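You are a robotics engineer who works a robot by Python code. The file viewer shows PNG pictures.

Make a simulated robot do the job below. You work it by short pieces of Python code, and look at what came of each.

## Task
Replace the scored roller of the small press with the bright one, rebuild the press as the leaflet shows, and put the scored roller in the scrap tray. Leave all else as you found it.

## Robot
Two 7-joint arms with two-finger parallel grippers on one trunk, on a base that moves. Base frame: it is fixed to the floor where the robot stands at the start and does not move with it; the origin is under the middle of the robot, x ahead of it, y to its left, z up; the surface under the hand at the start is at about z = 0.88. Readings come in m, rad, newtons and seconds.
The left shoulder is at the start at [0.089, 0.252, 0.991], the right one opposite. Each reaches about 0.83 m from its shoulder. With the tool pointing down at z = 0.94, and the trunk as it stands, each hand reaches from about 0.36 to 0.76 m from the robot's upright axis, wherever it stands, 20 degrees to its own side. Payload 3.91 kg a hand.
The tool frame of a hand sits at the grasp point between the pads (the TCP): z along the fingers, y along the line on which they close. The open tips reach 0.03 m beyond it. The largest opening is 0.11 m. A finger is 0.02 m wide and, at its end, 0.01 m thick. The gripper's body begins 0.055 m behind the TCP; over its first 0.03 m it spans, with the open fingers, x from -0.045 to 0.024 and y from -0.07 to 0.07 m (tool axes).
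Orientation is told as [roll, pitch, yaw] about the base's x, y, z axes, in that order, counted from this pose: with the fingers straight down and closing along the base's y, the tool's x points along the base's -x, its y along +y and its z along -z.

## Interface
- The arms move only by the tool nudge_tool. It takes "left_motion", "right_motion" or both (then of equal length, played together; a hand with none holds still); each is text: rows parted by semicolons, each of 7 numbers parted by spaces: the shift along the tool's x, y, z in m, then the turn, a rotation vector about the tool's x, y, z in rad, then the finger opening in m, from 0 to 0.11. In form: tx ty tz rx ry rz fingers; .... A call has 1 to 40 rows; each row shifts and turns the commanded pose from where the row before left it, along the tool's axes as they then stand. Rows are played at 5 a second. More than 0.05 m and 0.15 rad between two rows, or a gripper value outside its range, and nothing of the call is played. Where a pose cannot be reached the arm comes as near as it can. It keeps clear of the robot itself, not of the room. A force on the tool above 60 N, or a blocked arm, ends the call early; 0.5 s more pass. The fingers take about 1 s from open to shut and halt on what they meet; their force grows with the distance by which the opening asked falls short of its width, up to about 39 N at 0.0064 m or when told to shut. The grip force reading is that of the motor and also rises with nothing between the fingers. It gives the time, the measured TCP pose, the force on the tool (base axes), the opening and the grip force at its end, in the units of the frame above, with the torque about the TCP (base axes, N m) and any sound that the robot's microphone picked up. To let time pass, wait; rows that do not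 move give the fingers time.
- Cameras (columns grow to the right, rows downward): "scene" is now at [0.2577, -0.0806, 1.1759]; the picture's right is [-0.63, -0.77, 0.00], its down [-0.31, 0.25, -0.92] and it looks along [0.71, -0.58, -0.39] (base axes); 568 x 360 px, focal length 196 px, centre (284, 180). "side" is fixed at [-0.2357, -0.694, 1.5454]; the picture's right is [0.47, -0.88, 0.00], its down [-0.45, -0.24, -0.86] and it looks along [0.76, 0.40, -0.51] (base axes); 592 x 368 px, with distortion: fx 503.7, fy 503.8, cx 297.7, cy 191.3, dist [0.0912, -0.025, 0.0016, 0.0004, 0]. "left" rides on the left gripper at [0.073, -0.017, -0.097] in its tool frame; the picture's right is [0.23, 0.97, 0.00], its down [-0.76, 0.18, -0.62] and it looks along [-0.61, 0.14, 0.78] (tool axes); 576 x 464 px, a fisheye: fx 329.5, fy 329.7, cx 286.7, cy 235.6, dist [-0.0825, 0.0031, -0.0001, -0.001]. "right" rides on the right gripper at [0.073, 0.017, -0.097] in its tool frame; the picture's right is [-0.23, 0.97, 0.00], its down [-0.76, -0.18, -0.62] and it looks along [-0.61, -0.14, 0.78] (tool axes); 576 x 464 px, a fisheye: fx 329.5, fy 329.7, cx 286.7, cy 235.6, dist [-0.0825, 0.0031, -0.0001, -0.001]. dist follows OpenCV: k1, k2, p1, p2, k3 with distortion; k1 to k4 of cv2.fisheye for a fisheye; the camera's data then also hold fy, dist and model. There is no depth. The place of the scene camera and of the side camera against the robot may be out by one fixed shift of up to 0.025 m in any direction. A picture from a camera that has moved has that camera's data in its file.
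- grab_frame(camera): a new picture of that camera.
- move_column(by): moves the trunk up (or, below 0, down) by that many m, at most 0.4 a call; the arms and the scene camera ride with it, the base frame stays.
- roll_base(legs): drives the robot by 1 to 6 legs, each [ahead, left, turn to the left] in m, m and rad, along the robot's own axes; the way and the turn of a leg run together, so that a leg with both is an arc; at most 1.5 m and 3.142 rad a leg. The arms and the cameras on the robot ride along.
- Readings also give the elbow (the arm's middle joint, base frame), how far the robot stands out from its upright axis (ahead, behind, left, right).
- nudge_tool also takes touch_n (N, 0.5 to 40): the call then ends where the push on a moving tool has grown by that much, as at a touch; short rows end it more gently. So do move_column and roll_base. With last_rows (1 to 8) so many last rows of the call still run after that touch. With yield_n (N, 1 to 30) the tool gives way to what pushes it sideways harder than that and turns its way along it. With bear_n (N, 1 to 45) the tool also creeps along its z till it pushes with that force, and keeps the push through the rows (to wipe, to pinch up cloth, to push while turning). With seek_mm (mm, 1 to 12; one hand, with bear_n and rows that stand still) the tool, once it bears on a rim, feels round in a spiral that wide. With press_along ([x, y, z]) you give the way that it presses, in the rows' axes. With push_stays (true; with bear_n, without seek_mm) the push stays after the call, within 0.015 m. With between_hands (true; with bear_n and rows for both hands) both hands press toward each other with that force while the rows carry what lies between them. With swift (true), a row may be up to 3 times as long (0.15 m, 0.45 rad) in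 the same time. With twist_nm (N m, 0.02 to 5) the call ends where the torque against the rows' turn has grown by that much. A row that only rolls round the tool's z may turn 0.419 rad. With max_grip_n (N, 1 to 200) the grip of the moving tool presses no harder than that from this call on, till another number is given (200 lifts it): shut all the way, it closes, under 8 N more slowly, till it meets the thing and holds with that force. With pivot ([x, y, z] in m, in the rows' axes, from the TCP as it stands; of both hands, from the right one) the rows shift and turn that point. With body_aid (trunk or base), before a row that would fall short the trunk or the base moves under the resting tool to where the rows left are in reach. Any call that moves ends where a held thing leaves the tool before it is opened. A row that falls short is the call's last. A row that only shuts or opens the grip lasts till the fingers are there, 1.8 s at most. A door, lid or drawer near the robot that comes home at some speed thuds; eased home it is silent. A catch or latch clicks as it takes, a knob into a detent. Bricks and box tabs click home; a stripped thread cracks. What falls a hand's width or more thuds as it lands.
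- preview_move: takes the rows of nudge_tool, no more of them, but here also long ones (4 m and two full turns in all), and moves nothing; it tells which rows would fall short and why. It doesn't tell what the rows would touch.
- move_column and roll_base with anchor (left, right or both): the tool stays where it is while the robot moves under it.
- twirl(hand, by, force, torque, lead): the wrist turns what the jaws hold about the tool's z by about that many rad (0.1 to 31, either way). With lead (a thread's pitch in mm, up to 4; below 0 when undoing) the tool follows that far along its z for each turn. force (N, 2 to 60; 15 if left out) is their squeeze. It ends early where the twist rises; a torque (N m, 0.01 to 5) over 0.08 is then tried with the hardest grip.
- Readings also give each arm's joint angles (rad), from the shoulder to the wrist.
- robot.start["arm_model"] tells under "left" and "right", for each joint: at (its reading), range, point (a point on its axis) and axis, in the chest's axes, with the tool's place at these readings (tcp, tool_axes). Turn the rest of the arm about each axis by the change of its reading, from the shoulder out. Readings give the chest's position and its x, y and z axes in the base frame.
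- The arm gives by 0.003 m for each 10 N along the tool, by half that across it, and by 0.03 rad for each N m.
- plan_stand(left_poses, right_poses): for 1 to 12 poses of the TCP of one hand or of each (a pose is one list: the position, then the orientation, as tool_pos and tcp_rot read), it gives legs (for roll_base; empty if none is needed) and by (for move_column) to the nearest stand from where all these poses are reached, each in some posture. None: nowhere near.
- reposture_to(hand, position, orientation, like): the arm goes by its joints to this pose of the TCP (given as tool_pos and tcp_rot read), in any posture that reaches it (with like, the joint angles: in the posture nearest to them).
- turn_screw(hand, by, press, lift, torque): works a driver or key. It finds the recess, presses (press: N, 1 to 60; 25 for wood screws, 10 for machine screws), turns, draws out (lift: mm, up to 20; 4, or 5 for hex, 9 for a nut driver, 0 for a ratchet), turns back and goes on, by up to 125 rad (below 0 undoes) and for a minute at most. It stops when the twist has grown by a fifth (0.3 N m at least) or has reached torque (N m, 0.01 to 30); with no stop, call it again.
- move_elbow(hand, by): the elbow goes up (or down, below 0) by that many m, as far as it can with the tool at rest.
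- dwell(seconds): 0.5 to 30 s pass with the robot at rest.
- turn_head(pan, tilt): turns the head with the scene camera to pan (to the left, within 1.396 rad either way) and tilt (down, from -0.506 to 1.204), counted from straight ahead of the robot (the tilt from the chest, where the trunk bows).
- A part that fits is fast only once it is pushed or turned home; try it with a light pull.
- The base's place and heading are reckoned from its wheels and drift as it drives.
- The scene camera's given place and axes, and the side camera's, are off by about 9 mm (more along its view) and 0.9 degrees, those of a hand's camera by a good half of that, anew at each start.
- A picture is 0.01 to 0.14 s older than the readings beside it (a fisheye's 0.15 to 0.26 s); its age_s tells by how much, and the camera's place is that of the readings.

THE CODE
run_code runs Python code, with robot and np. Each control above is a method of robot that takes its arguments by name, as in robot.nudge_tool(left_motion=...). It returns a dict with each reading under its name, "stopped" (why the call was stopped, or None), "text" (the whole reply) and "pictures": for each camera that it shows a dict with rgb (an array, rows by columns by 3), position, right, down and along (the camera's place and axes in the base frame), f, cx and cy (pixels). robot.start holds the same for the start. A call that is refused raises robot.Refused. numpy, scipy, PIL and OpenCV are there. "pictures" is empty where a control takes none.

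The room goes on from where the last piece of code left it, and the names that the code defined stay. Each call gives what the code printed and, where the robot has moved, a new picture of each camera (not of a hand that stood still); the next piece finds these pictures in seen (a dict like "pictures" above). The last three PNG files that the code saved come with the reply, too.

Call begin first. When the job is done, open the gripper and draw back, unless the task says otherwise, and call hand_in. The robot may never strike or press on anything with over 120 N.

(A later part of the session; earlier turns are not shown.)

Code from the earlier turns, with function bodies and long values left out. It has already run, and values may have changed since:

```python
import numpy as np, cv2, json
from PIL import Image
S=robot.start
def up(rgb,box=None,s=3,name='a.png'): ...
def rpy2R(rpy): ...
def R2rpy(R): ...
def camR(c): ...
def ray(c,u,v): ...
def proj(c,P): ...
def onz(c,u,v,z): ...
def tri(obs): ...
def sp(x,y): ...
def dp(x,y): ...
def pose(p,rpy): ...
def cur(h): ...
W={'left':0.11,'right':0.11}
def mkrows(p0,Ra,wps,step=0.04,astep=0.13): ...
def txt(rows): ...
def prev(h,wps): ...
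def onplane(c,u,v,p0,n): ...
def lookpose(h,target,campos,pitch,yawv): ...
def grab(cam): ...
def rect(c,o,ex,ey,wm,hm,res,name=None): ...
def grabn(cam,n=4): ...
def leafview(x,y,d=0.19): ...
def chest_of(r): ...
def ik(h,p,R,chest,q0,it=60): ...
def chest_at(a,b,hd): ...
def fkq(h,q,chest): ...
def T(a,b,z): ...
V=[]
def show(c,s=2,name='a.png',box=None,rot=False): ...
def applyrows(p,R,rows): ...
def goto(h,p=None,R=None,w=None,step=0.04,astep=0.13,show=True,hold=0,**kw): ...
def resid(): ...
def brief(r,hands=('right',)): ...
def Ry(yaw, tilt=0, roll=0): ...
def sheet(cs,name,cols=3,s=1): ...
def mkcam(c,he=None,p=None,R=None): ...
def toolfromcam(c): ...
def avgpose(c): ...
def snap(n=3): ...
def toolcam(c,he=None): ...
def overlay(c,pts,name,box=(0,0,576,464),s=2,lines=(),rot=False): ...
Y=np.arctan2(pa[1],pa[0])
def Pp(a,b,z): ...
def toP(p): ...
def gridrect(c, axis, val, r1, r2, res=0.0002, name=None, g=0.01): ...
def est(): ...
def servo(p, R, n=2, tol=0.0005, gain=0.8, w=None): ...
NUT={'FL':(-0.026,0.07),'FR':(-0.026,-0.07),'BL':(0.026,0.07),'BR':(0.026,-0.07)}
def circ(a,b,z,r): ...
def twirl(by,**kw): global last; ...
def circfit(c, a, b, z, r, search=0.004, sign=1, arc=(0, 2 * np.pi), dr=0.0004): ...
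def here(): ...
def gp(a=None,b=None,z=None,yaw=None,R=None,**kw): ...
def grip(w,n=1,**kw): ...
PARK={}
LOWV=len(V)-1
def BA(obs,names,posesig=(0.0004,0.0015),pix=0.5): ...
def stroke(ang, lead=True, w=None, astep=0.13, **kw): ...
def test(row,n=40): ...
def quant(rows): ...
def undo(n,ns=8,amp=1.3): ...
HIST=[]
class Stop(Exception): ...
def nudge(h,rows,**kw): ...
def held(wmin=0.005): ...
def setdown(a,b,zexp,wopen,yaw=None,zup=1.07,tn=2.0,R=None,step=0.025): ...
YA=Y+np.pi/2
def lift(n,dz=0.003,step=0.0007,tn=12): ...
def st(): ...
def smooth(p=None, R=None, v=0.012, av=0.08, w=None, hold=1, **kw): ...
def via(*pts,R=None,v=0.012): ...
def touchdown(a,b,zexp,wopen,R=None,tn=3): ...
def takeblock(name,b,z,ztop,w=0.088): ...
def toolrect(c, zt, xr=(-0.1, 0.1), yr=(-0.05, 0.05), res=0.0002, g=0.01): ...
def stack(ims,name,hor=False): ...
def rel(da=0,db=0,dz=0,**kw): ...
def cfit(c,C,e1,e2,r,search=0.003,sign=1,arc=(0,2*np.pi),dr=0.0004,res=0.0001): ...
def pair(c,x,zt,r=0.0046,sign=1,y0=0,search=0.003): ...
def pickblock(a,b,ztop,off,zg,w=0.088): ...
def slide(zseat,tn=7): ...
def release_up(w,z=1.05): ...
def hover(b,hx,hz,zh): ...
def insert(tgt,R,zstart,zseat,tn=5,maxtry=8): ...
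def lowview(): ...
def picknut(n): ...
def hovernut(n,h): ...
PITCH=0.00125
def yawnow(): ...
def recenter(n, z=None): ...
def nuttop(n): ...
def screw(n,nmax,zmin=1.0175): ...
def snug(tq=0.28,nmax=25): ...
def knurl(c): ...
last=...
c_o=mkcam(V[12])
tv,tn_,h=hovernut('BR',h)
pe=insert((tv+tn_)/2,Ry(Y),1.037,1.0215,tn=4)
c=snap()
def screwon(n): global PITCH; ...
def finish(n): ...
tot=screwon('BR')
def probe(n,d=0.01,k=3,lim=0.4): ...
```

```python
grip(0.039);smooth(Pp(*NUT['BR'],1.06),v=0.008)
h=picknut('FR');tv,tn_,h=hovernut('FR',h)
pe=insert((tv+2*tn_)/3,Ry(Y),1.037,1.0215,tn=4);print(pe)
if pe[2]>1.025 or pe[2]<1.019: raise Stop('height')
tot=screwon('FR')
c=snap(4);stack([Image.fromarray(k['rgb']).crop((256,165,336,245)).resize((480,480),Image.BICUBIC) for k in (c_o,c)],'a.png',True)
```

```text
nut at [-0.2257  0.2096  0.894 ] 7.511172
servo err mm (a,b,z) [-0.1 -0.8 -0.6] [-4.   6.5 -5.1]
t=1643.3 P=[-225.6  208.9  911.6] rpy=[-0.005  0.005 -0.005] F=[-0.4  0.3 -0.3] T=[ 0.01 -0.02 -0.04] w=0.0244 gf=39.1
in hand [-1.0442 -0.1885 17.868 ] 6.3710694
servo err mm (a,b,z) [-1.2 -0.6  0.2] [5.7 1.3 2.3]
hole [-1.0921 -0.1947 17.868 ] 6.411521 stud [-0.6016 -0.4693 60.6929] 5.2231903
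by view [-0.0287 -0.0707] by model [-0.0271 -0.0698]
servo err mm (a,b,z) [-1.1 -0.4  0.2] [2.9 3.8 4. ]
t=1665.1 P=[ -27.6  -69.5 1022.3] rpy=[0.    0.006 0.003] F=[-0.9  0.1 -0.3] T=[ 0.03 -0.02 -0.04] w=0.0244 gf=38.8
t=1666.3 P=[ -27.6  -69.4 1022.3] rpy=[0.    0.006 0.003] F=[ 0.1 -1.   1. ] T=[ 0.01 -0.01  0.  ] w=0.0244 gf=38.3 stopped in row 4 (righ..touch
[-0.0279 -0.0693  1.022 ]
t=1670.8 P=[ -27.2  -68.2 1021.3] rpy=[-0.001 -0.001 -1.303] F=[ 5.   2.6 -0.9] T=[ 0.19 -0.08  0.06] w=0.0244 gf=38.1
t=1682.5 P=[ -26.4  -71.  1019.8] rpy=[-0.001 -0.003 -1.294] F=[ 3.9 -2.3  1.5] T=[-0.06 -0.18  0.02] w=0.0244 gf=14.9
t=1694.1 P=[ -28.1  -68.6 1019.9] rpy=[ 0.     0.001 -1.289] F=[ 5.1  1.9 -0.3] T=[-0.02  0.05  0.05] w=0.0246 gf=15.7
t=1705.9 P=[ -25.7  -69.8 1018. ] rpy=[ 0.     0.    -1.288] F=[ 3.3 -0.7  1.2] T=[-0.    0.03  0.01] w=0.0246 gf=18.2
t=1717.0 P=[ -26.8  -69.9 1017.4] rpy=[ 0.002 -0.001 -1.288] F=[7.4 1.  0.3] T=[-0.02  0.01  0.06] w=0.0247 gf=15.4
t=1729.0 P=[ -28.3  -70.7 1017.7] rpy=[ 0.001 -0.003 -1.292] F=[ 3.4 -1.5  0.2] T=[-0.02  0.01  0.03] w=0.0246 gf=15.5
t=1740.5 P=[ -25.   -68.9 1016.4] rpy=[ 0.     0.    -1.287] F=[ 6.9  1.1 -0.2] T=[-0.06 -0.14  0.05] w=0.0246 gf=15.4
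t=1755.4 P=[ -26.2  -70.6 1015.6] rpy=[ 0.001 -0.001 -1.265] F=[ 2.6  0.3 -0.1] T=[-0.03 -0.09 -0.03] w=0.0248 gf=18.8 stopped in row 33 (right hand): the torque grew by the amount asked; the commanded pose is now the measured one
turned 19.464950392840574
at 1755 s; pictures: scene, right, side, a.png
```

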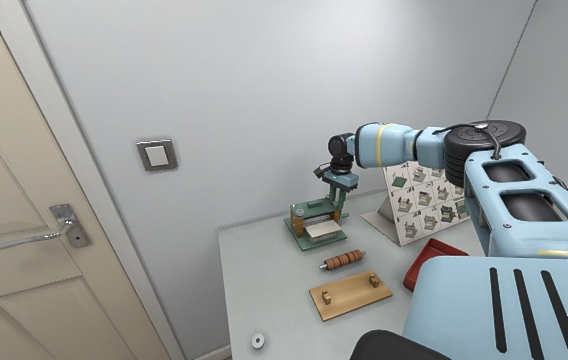

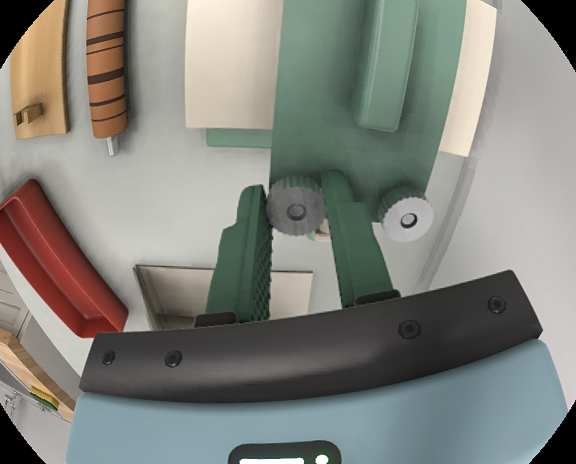

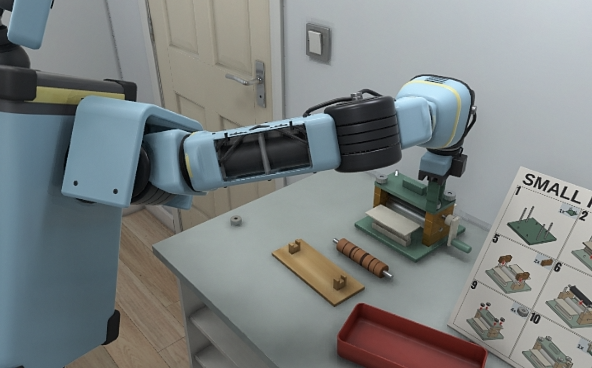

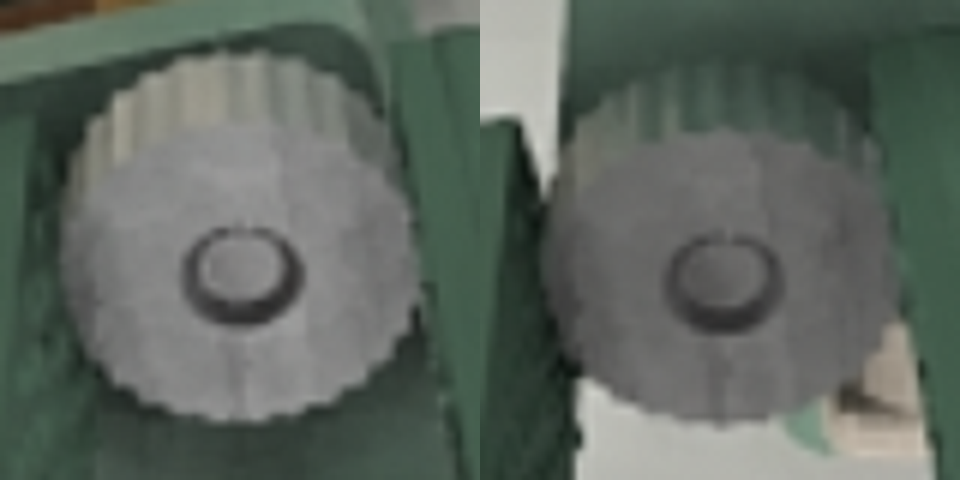

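```python
def snug2(n):
    grip(0.038,n=0,max_grip_n=200);gp(*NUT[n],1.0172,yaw=Y+0.2,hold=1);servo(Pp(*NUT[n],1.0172),Ry(Y+0.2),n=2);grip(0.0,max_grip_n=200)
    ts=[]
    for i in range(20):
        r=nudge('right',[[0,0,0,0,0,0.01,0.0]]*3);ts.append(r['right_torque'][2])
        if 'heard' in r['text']: st();break
        nudge('right',[[0]*6+[0.0]]*2)
        if len(ts)>=8 and np.mean(ts[-3:])>0.24:break
    print(ts);c=snap(4);stack([Image.fromarray(k['rgb']).crop((256,165,336,245)).resize((480,480),Image.BICUBIC) for k in (c_o,c)],'b.png',True)
    grip(0.039);smooth(Pp(*NUT[n],1.06),v=0.008)
snug2('FR')
h=picknut('BL');tv,tn_,h=hovernut('BL',h)
pe=insert((tv+2*tn_)/3,Ry(Y),1.037,1.0215,tn=4);print(pe)
```

```text
servo err mm (a,b,z) [-0.9  0.4  0.7] [ 2.  -3.   3.2]
[0.17, 0.18, 0.21, 0.21, 0.24, 0.23, 0.19, 0.19, 0.25, 0.26, 0.23]
nut at [-0.2837  0.2802  0.894 ] 7.552955
servo err mm (a,b,z) [ 0.7  1.  -0.3] [1.2 1.  3.8]
t=1793.0 P=[-283.   280.8  911.3] rpy=[ 0.     0.001 -0.004] F=[ 0.2 -0.1  0.2] T=[ 0.01 -0.03  0.03] w=0.0247 gf=38.9
in hand [ 0.0197 -0.0739 17.5229] 6.2088213
servo err mm (a,b,z) [-0.8 -0.5 -0.9] [ 1.2 -1.1  1.1]
hole [ 0.0062 -0.0876 17.5229] 6.347015 stud [ 2.9574  1.3553 59.6499] 4.778885
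by view [0.0223 0.071 ] by model [0.026  0.0701]
servo err mm (a,b,z) [-0.7 -0.2 -0.1] [ 0.6 -1.1  0.7]
t=1814.7 P=[  25.    70.5 1022.9] rpy=[-0.001 -0.001  0.   ] F=[ 0.1 -2.5  0.2] T=[-0.08  0.    0.  ] w=0.0245 gf=39.3
t=1816.1 P=[  25.    70.5 1022.9] rpy=[-0.001 -0.001  0.   ] F=[ 0.5 -2.  -0.3] T=[-0.03 -0.01 -0.02] w=0.0245 gf=38.7 stopped in row 4 (righ..touch
[0.0248 0.0698 1.0221]
at 1816 s; pictures: scene, right, side, b.png, a.png
```

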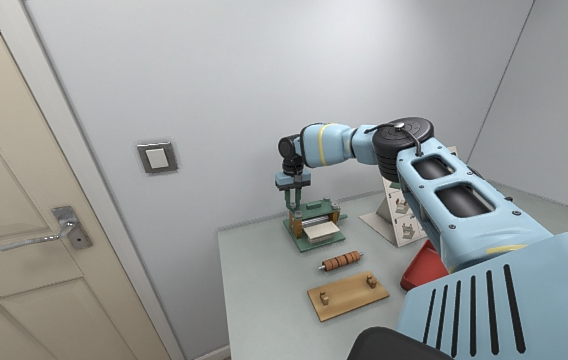

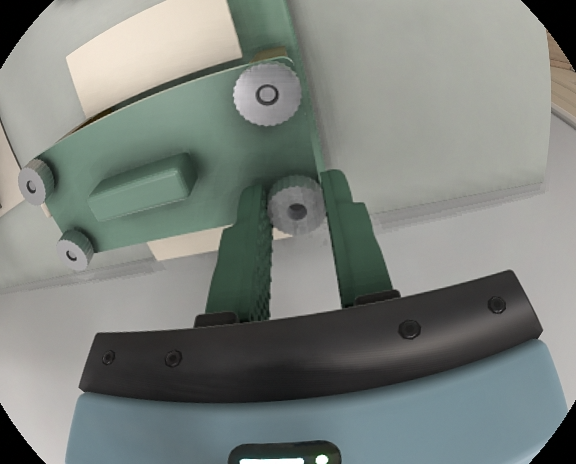

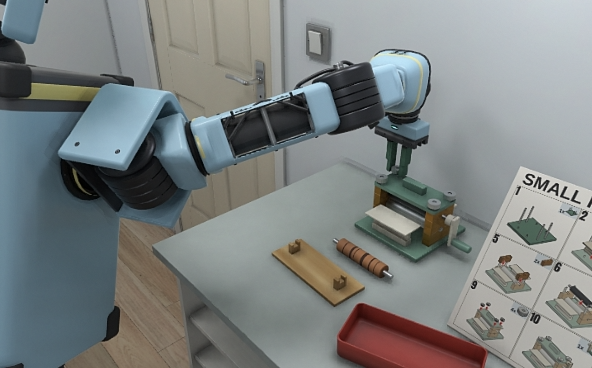

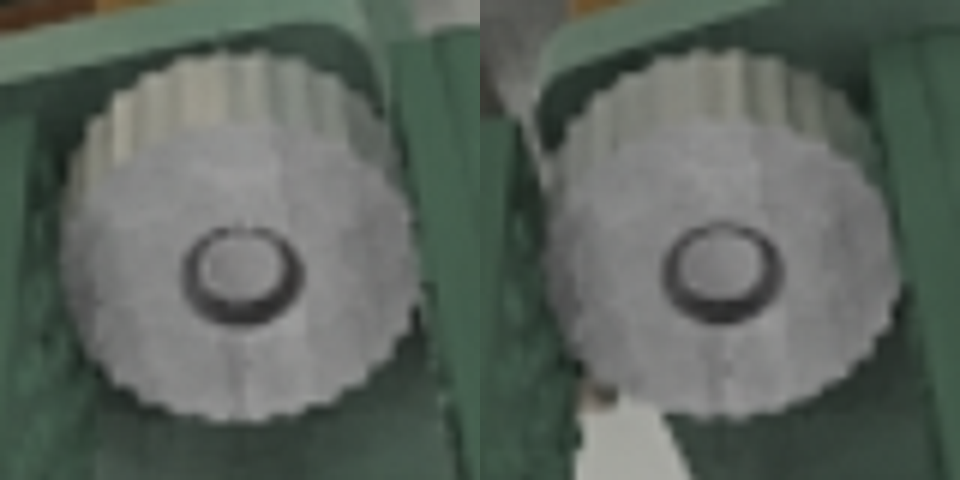

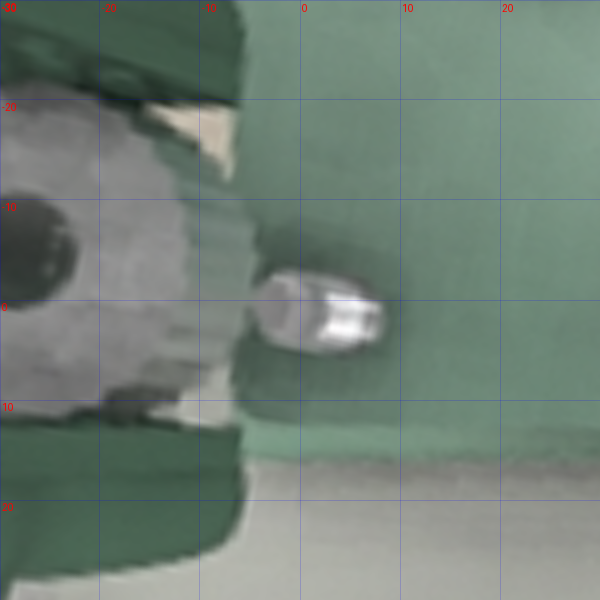

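```python
gp(*NUT['BL'],hold=1,step=0.0005)
tot=screwon('BL')
if last['stopped'] and tot>15: snug2('BL')
```

```text
t=1821.5 P=[  25.3   71.2 1021.9] rpy=[ 0.     0.002 -1.303] F=[-1.6  0.5  1.8] T=[ 0.    0.02 -0.05] w=0.0245 gf=39.3
t=1832.9 P=[  26.4   70.2 1018.9] rpy=[-0.003  0.    -1.299] F=[ 3.3 -1.9  0.2] T=[-0.   -0.02  0.01] w=0.025 gf=15.3
t=1844.3 P=[  26.1   68.2 1019. ] rpy=[-0.003 -0.003 -1.296] F=[-1.4 -2.3  3.1] T=[-0.04  0.02  0.01] w=0.0246 gf=18.4
t=1855.7 P=[  25.8   72.  1016.9] rpy=[-0.005  0.001 -1.294] F=[ 2.1 -0.5  0. ] T=[-0.01  0.02  0.04] w=0.0245 gf=17.8
t=1867.2 P=[  25.7   69.4 1017.7] rpy=[-0.003  0.001 -1.291] F=[ 1.2 -1.4  1.7] T=[-0.05  0.1   0.03] w=0.0244 gf=18.8
t=1878.2 P=[  26.9   69.2 1016.9] rpy=[-0.002 -0.002 -1.29 ] F=[ 2.7 -2.9  2. ] T=[ 0.01  0.02 -0.01] w=0.0246 gf=15.0
t=1889.6 P=[  25.9   68.8 1016.1] rpy=[-0.006 -0.003 -1.291] F=[ 1.7 -3.2  0.6] T=[-0.03  0.03  0.01] w=0.0247 gf=19.0
t=1903.1 P=[  26.2   68.6 1015.1] rpy=[-0.002 -0.004 -0.982] F=[ 1.1 -0.1 -0.8] T=[-0.03  0.05 -0.06] w=0.0244 gf=18.9 stopped in row 30 (right hand): the torque grew by the amount asked; the commanded pose is now the measured one
turned 19.1822735717239
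servo err mm (a,b,z) [ 1.1 -1.   0.6] [3.3 1.6 1.6]
[0.12, 0.1, 0.18, 0.16, 0.2, 0.21, 0.08, 0.17, 0.2, 0.22, 0.2, 0.24, 0.25, 0.27]
at 1932 s; pictures: scene, right, side, b.png
```

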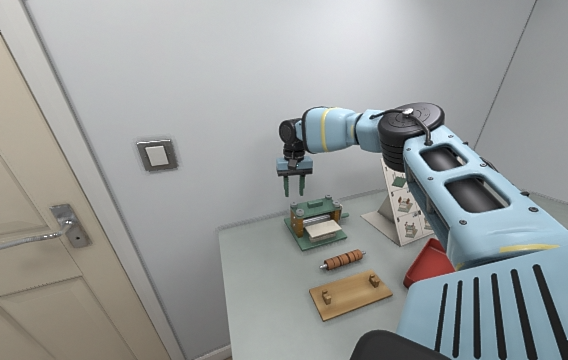

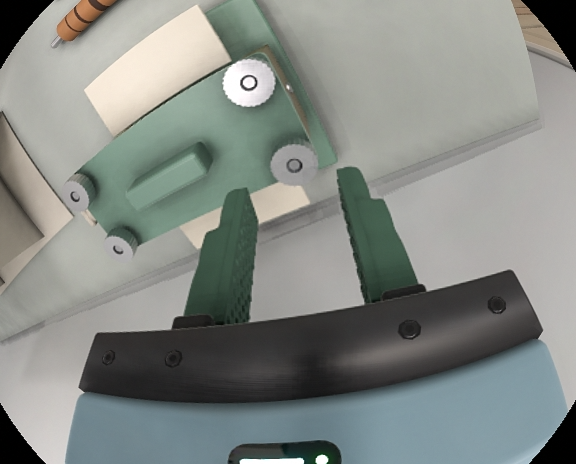

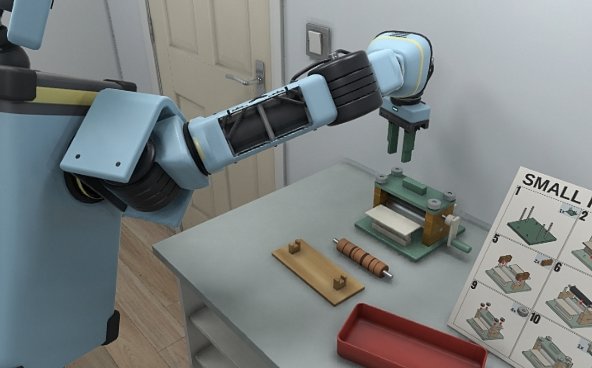

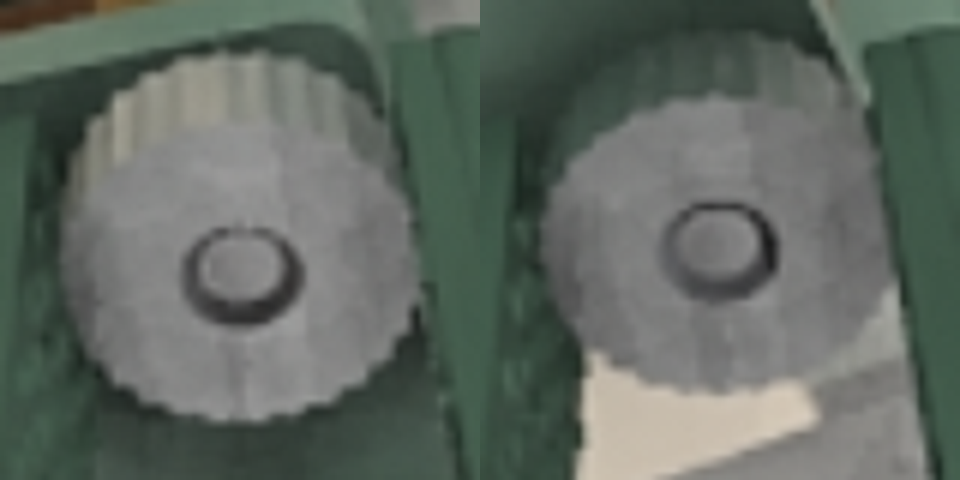

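```python
smooth(Pp(-0.15,-0.02,1.09),Ry(YA),v=0.025,av=0.12,w=0.05)
prev('right',[(Pp(-0.29,-0.22,1.06),Ry(YA+0.35)),(Pp(-0.29,-0.25,0.92),Ry(YA+0.35))])
smooth(Pp(-0.30,-0.24,1.08),Ry(YA+0.35),v=0.025,hold=2);cT=snap();print(toP(last['right_elbow']),toP(cT['position']))
gridrect(cT,'z',0.915,(-0.40,-0.08),(-0.42,-0.16),res=0.0003,name='a.png',g=0.02);
```

```text
every row is in reach
[-0.5777 -0.2253  1.1414] [-0.2848 -0.3176  1.1787]
at 1939 s; pictures: scene, right, side, a.png
```

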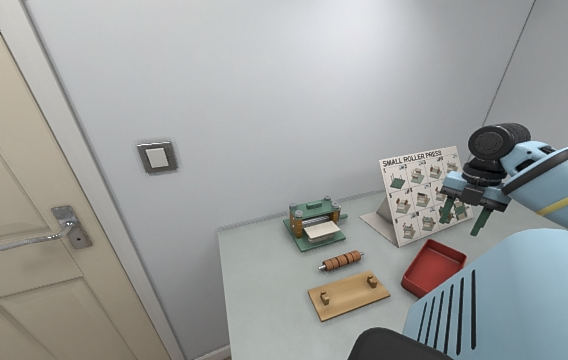

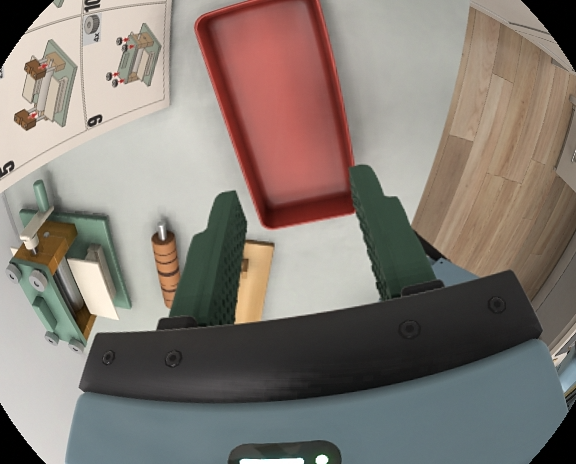

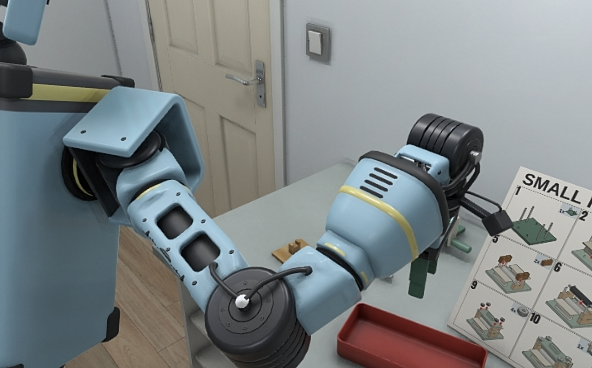

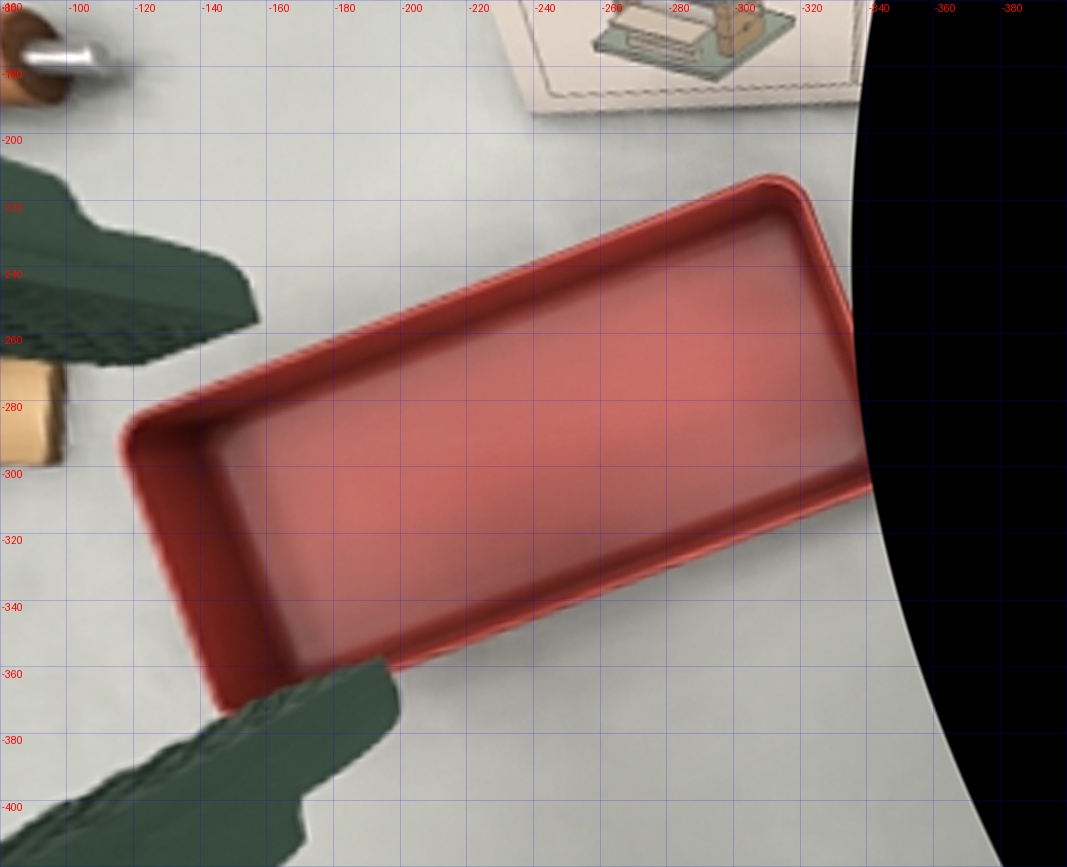

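```python
po=toP(PARK['old'][0]);print(po)
smooth(Pp(po[0],po[1],1.05),Ry(YA),v=0.025,w=0.05);smooth(Pp(po[0],po[1],0.96),v=0.012,hold=2);c=snap()
gridrect(c,'z',0.895,(-0.1,0.08),(-0.2,-0.14),res=0.0002,name='a.png')
smooth(Pp(po[0],po[1],0.916),v=0.004,touch_n=3);st()
if last['stopped']:raise Stop('touch')
grip(0.0,max_grip_n=200);st()
smooth(Pp(po[0],po[1],0.975),v=0.006);st();held()
Rt=Ry(YA+0.36)
via((-0.24,-0.12,0.975),(-0.294,-0.233,0.972),R=Rt,v=0.01)
servo(Pp(-0.294,-0.233,0.96),Rt,n=1);c=snap();st();print(toP(last['right_elbow']))
```

```text
[-0.1695 -0.0104  0.915 ]
t=1948.1 P=[-168.8  -11.5  918.8] rpy=[-0.003  0.002  1.573] F=[0.6 0.  0.5] T=[0.03 0.01 0.  ] w=0.0502 gf=0.0
t=1949.4 P=[-169.   -11.5  918.8] rpy=[-0.001  0.002  1.573] F=[-0.3 -0.1  0.2] T=[0.03 0.02 0.01] w=0.0294 gf=39.0
t=1952.5 P=[-168.8  -12.9  976.8] rpy=[-0.001  0.     1.573] F=[ 0.3  0.3 -7.4] T=[-0.01  0.01 -0.02] w=0.0294 gf=38.9
servo err mm (a,b,z) [ 0.5 -0.7 -0.1] [ 1.8 -0.9  0.1]
t=1962.3 P=[-292.5 -234.3  960.4] rpy=[ 0.001 -0.003  1.93 ] F=[ 0.2 -0.2 -7. ] T=[ 0.01  0.   -0.03] w=0.0294 gf=39.5
[-0.6002 -0.2156  1.1023]
at 1962 s; pictures: scene, right, side, a.png
```

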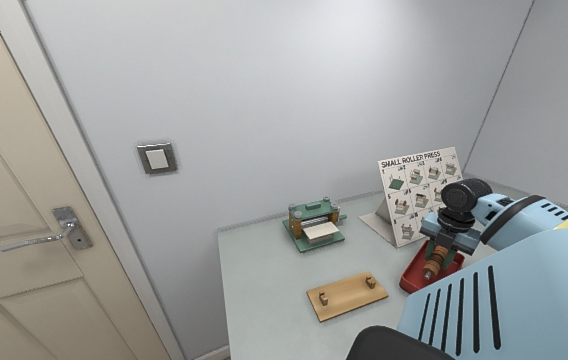

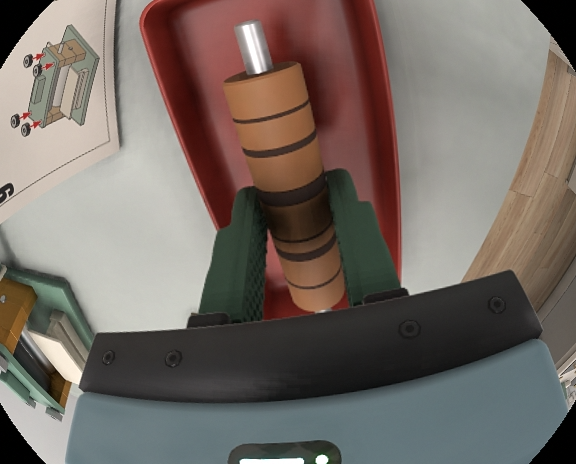

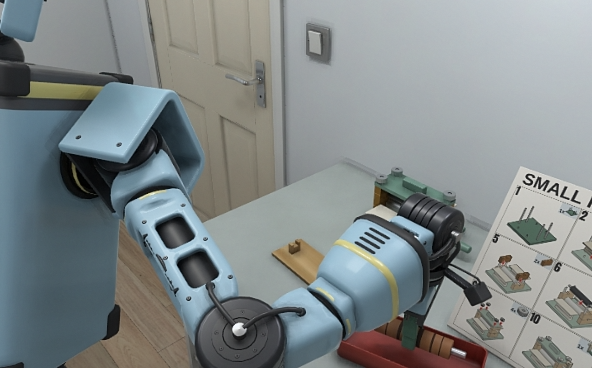

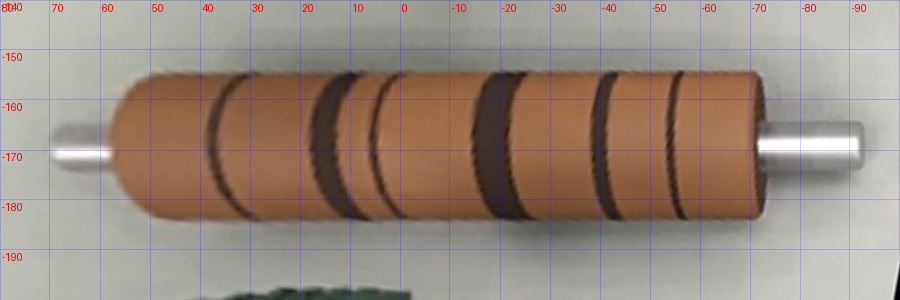

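```python
smooth(Pp(-0.294,-0.233,0.932),v=0.003,touch_n=5);st()
if last['stopped']:raise Stop('touch')
gp(z=0.912,step=0.0006,touch_n=6);st()
rel(dz=-0.0015,step=0.0005,hold=3);st()
grip(0.042);last=robot.dwell(seconds=1.5)
smooth(Pp(here()[0],here()[1],0.97),v=0.005,touch_n=4);st()
smooth(Pp(-0.30,-0.22,1.08),v=0.02,w=0.11,hold=2);c=snap()
gridrect(c,'z',0.915,(-0.40,-0.08),(-0.42,-0.16),res=0.0004,name='a.png',g=0.02);
```

```text
t=1965.3 P=[-293.5 -233.7  932.5] rpy=[-0.001 -0.003  1.93 ] F=[ 0.2  0.2 -7.6] T=[-0.03  0.01  0.01] w=0.0294 gf=38.8
t=1970.3 P=[-294.  -234.4  922.1] rpy=[0.001 0.001 1.93 ] F=[ 0.1 -0.1 -5.3] T=[-0.06 -0.04  0.04] w=0.0294 gf=38.1 stopped in row 22 (rig..touch
t=1971.5 P=[-294.2 -234.3  922.1] rpy=[-0.001  0.001  1.93 ] F=[ 1.  -0.4 -3.5] T=[-0.04  0.03  0.01] w=0.0294 gf=39.7
t=1977.7 P=[-294.5 -234.3  968.7] rpy=[-0.001 -0.001  1.93 ] F=[ 0.3  0.  -0.6] T=[-0.01 -0.02 -0.01] w=0.0422 gf=0.0
at 1980 s; pictures: scene, right, side, a.png
```

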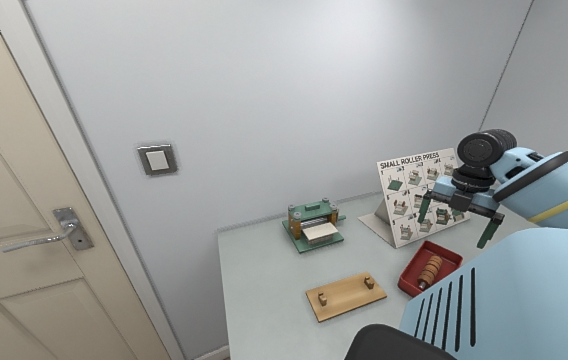

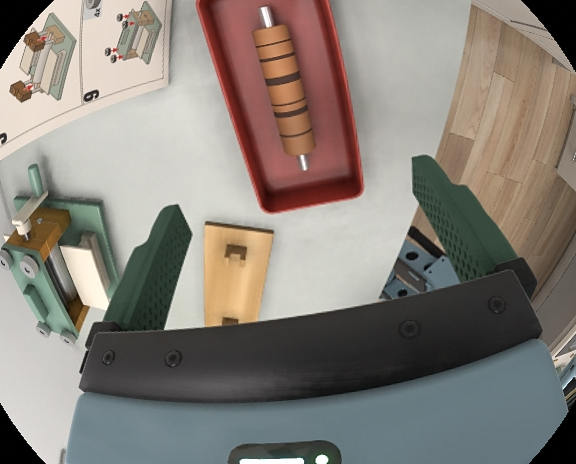

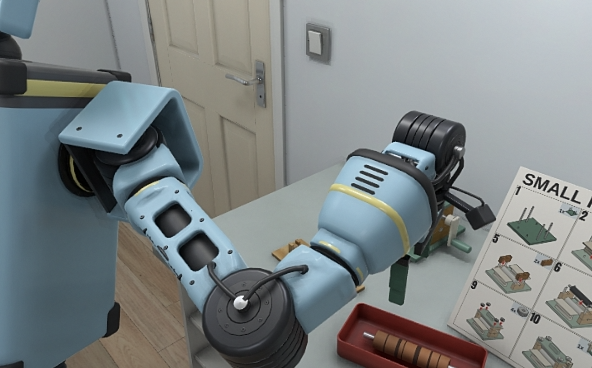

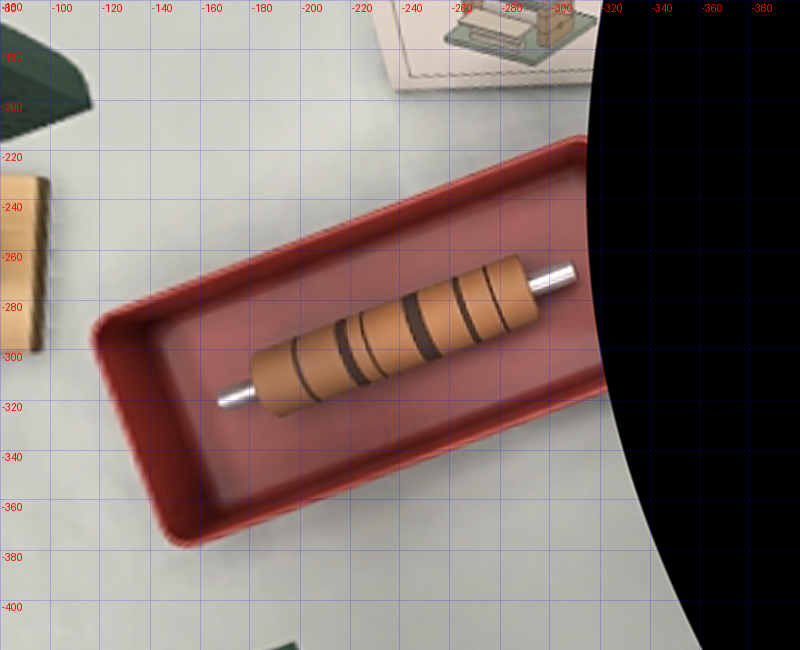

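```python
c=lowview()
stack([gridrect(k,'a',-0.0365,(-0.14,0.1),(0.89,1.01),res=0.0002) for k in (mkcam(V[LOWV]),c)],'a.png')
smooth(V[3]['cp']+[0,0,0.02],V[3]['cR'],v=0.025,av=0.12);servo(V[3]['tp'],V[3]['tR'],n=2);c=snap(4)
stack([Image.fromarray(k['rgb']).crop((150,0,420,310)).resize((594,682),Image.BICUBIC) for k in (V[3],c)],'b.png',True)
print([(t.split('\n')[0],[l for l in t.split('\n') if 'heard' in l]) for t in HIST if 'heard' in t]);print([l for l in last['text'].split('\n') if 'stops' in l])
```

```text
elbow [-0.472  -0.2178  1.1342]
servo err mm (a,b,z) [0.3 0.6 0.2] [-1.8  4.9  2.9]
[('clock: 624.8', ['heard: thud'])]
['stops so far: 2, the hardest at 88 N']
at 2000 s; pictures: scene, right, side, a.png, b.png
```

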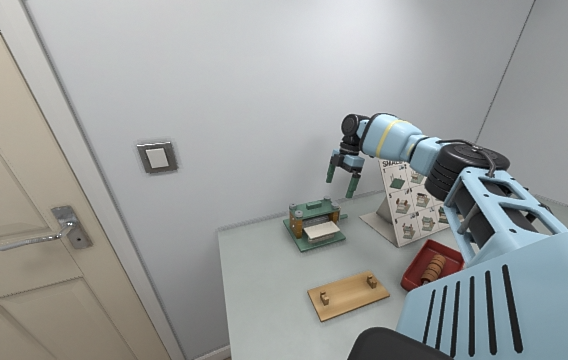

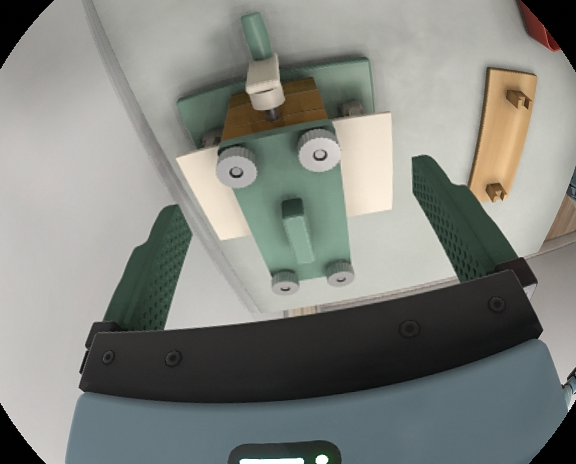

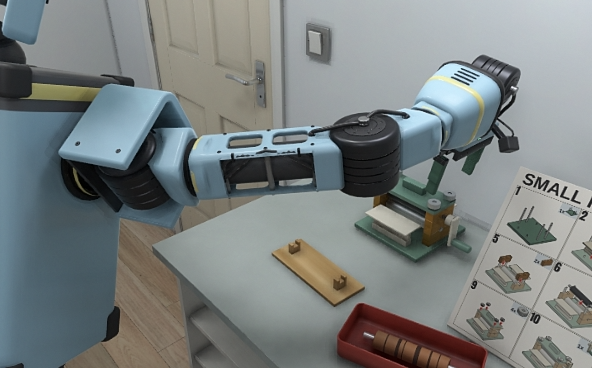

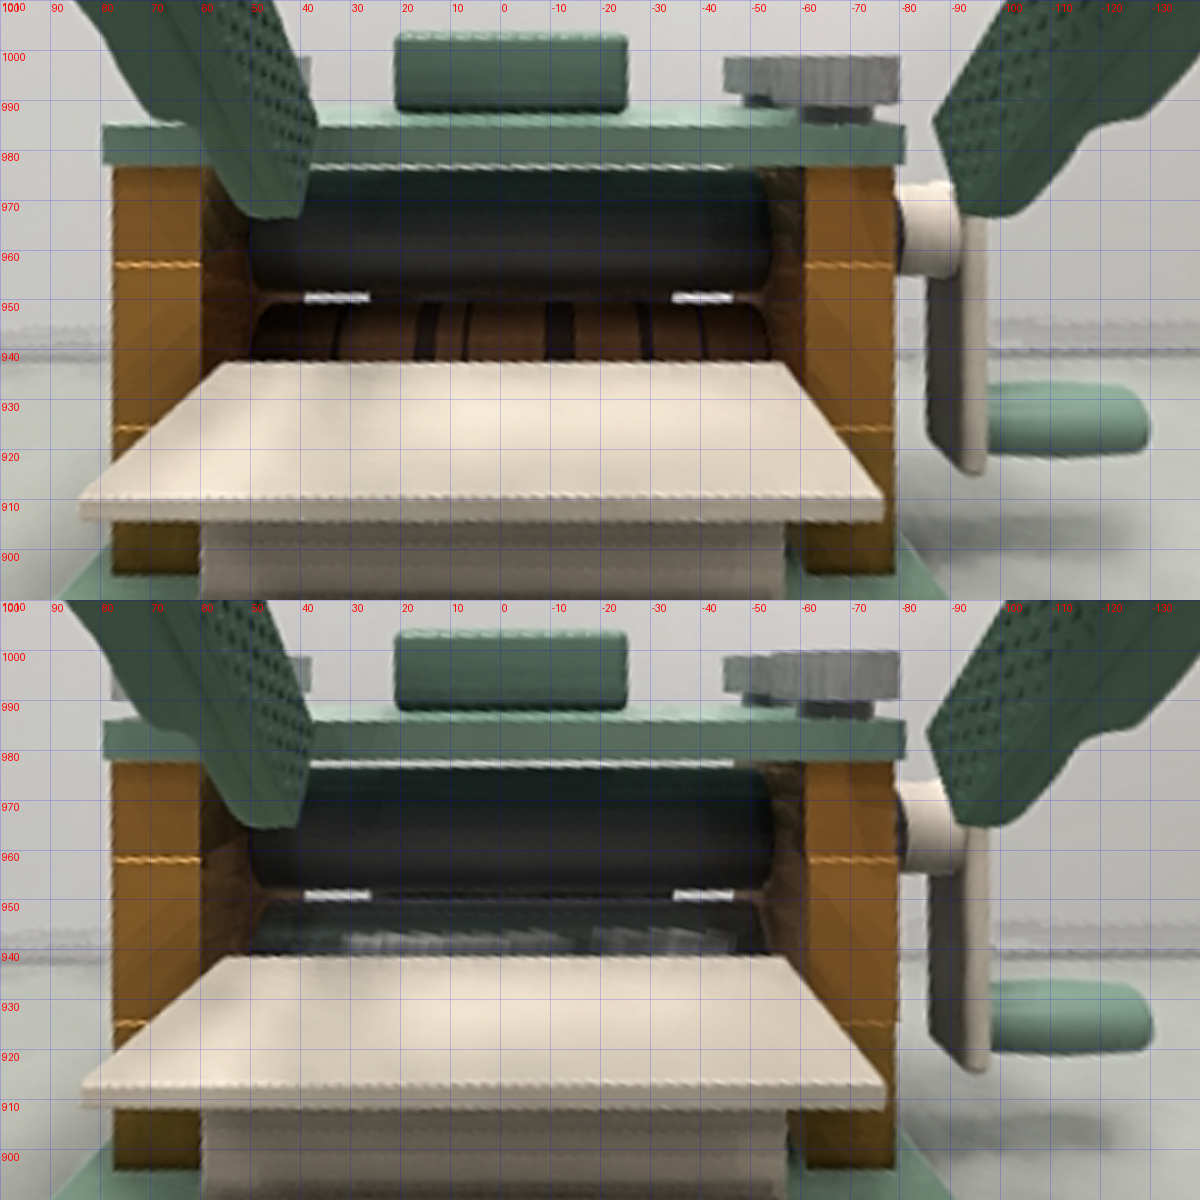

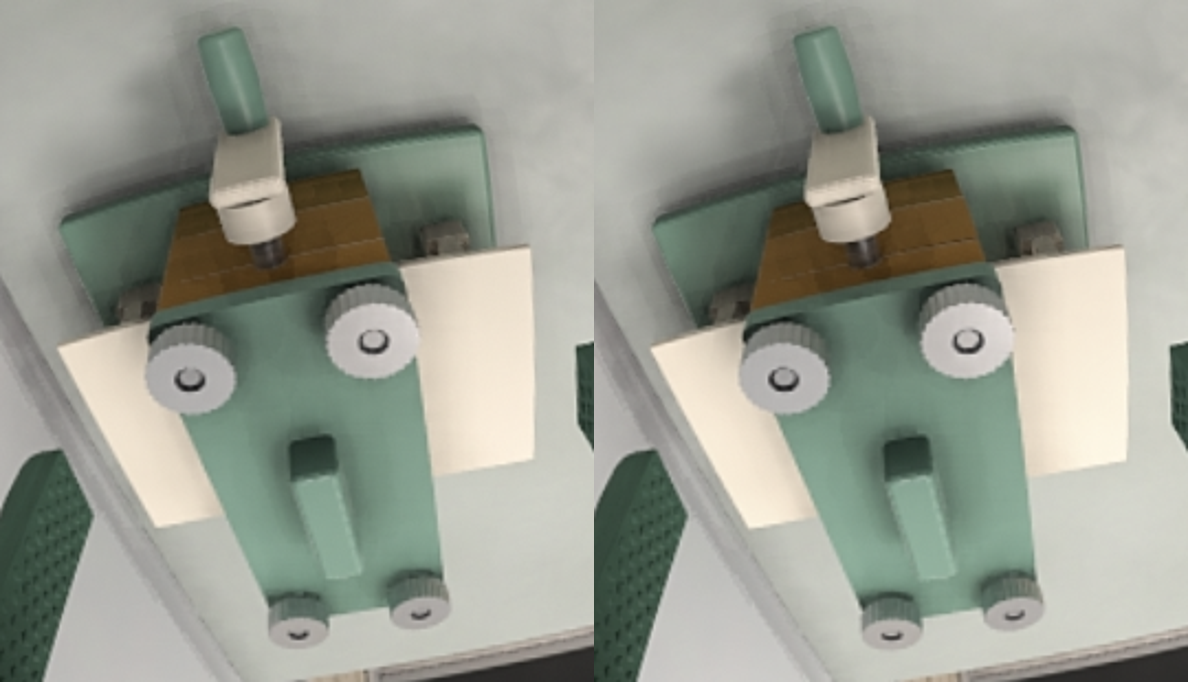

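```python
smooth(Pp(-0.10,-0.05,1.16),Ry(Y+0.8),v=0.02,av=0.12,w=0.11)
smooth(Pp(-0.24,-0.08,1.2),Ry(Y),v=0.02,av=0.12,hold=2)
last=robot.dwell(seconds=3);st()
a=grab('side');stack([Image.fromarray(k['rgb']).crop((250,130,592,368)).resize((684,476),Image.BICUBIC) for k in (S['pictures']['side'],a)],'a.png')
```

```text
t=2008.6 P=[-239.   -80.  1194.7] rpy=[ 0.032 -0.048  0.008] F=[ 0.1 -0.  -0.1] T=[0.03 0.01 0.  ] w=0.1099 gf=0.1
at 2009 s; pictures: scene, right, side, a.png
```

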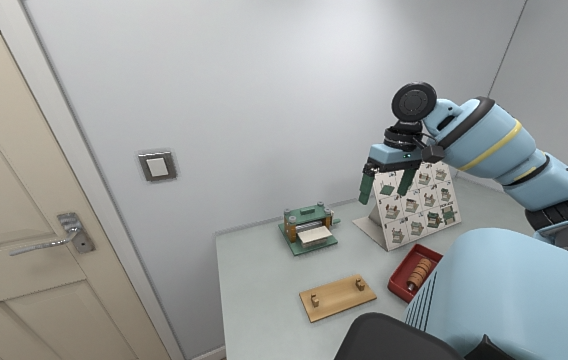

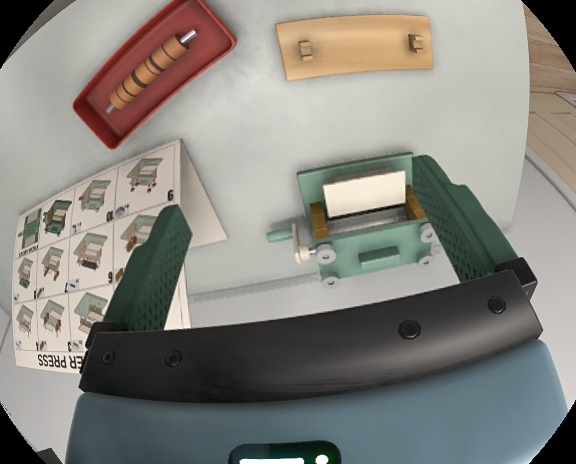

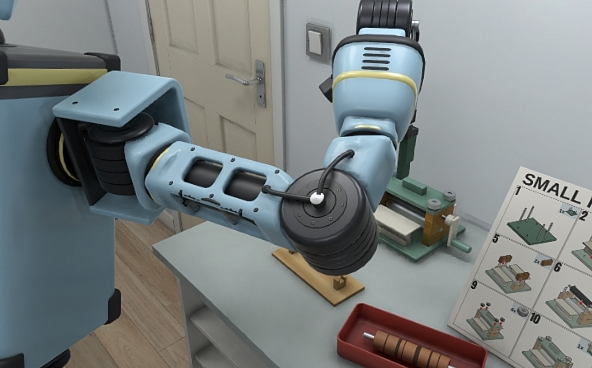

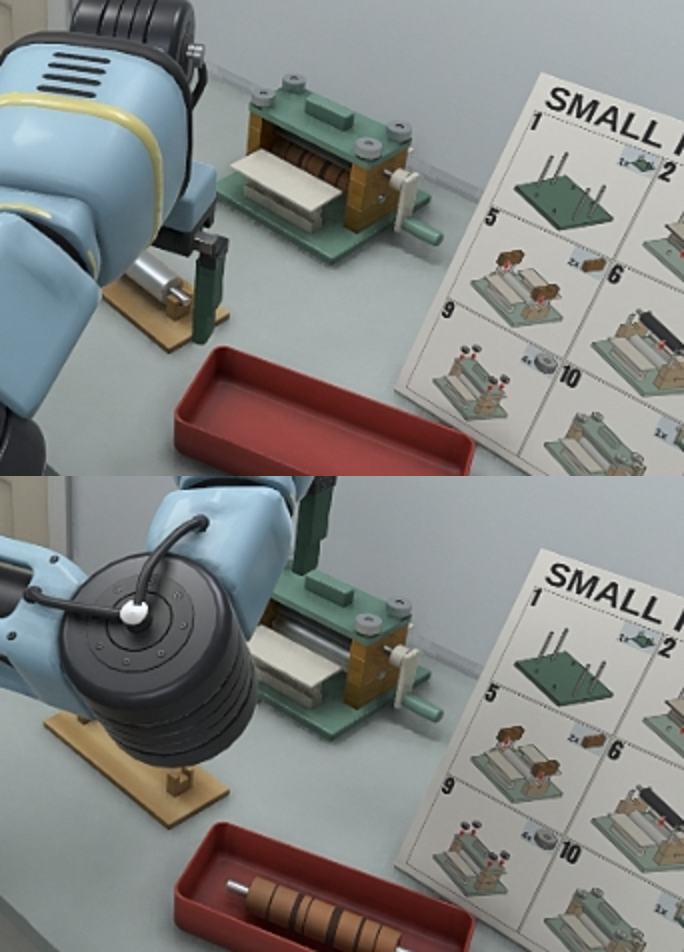

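Request:
hand_in()

```text
Handed in.
```

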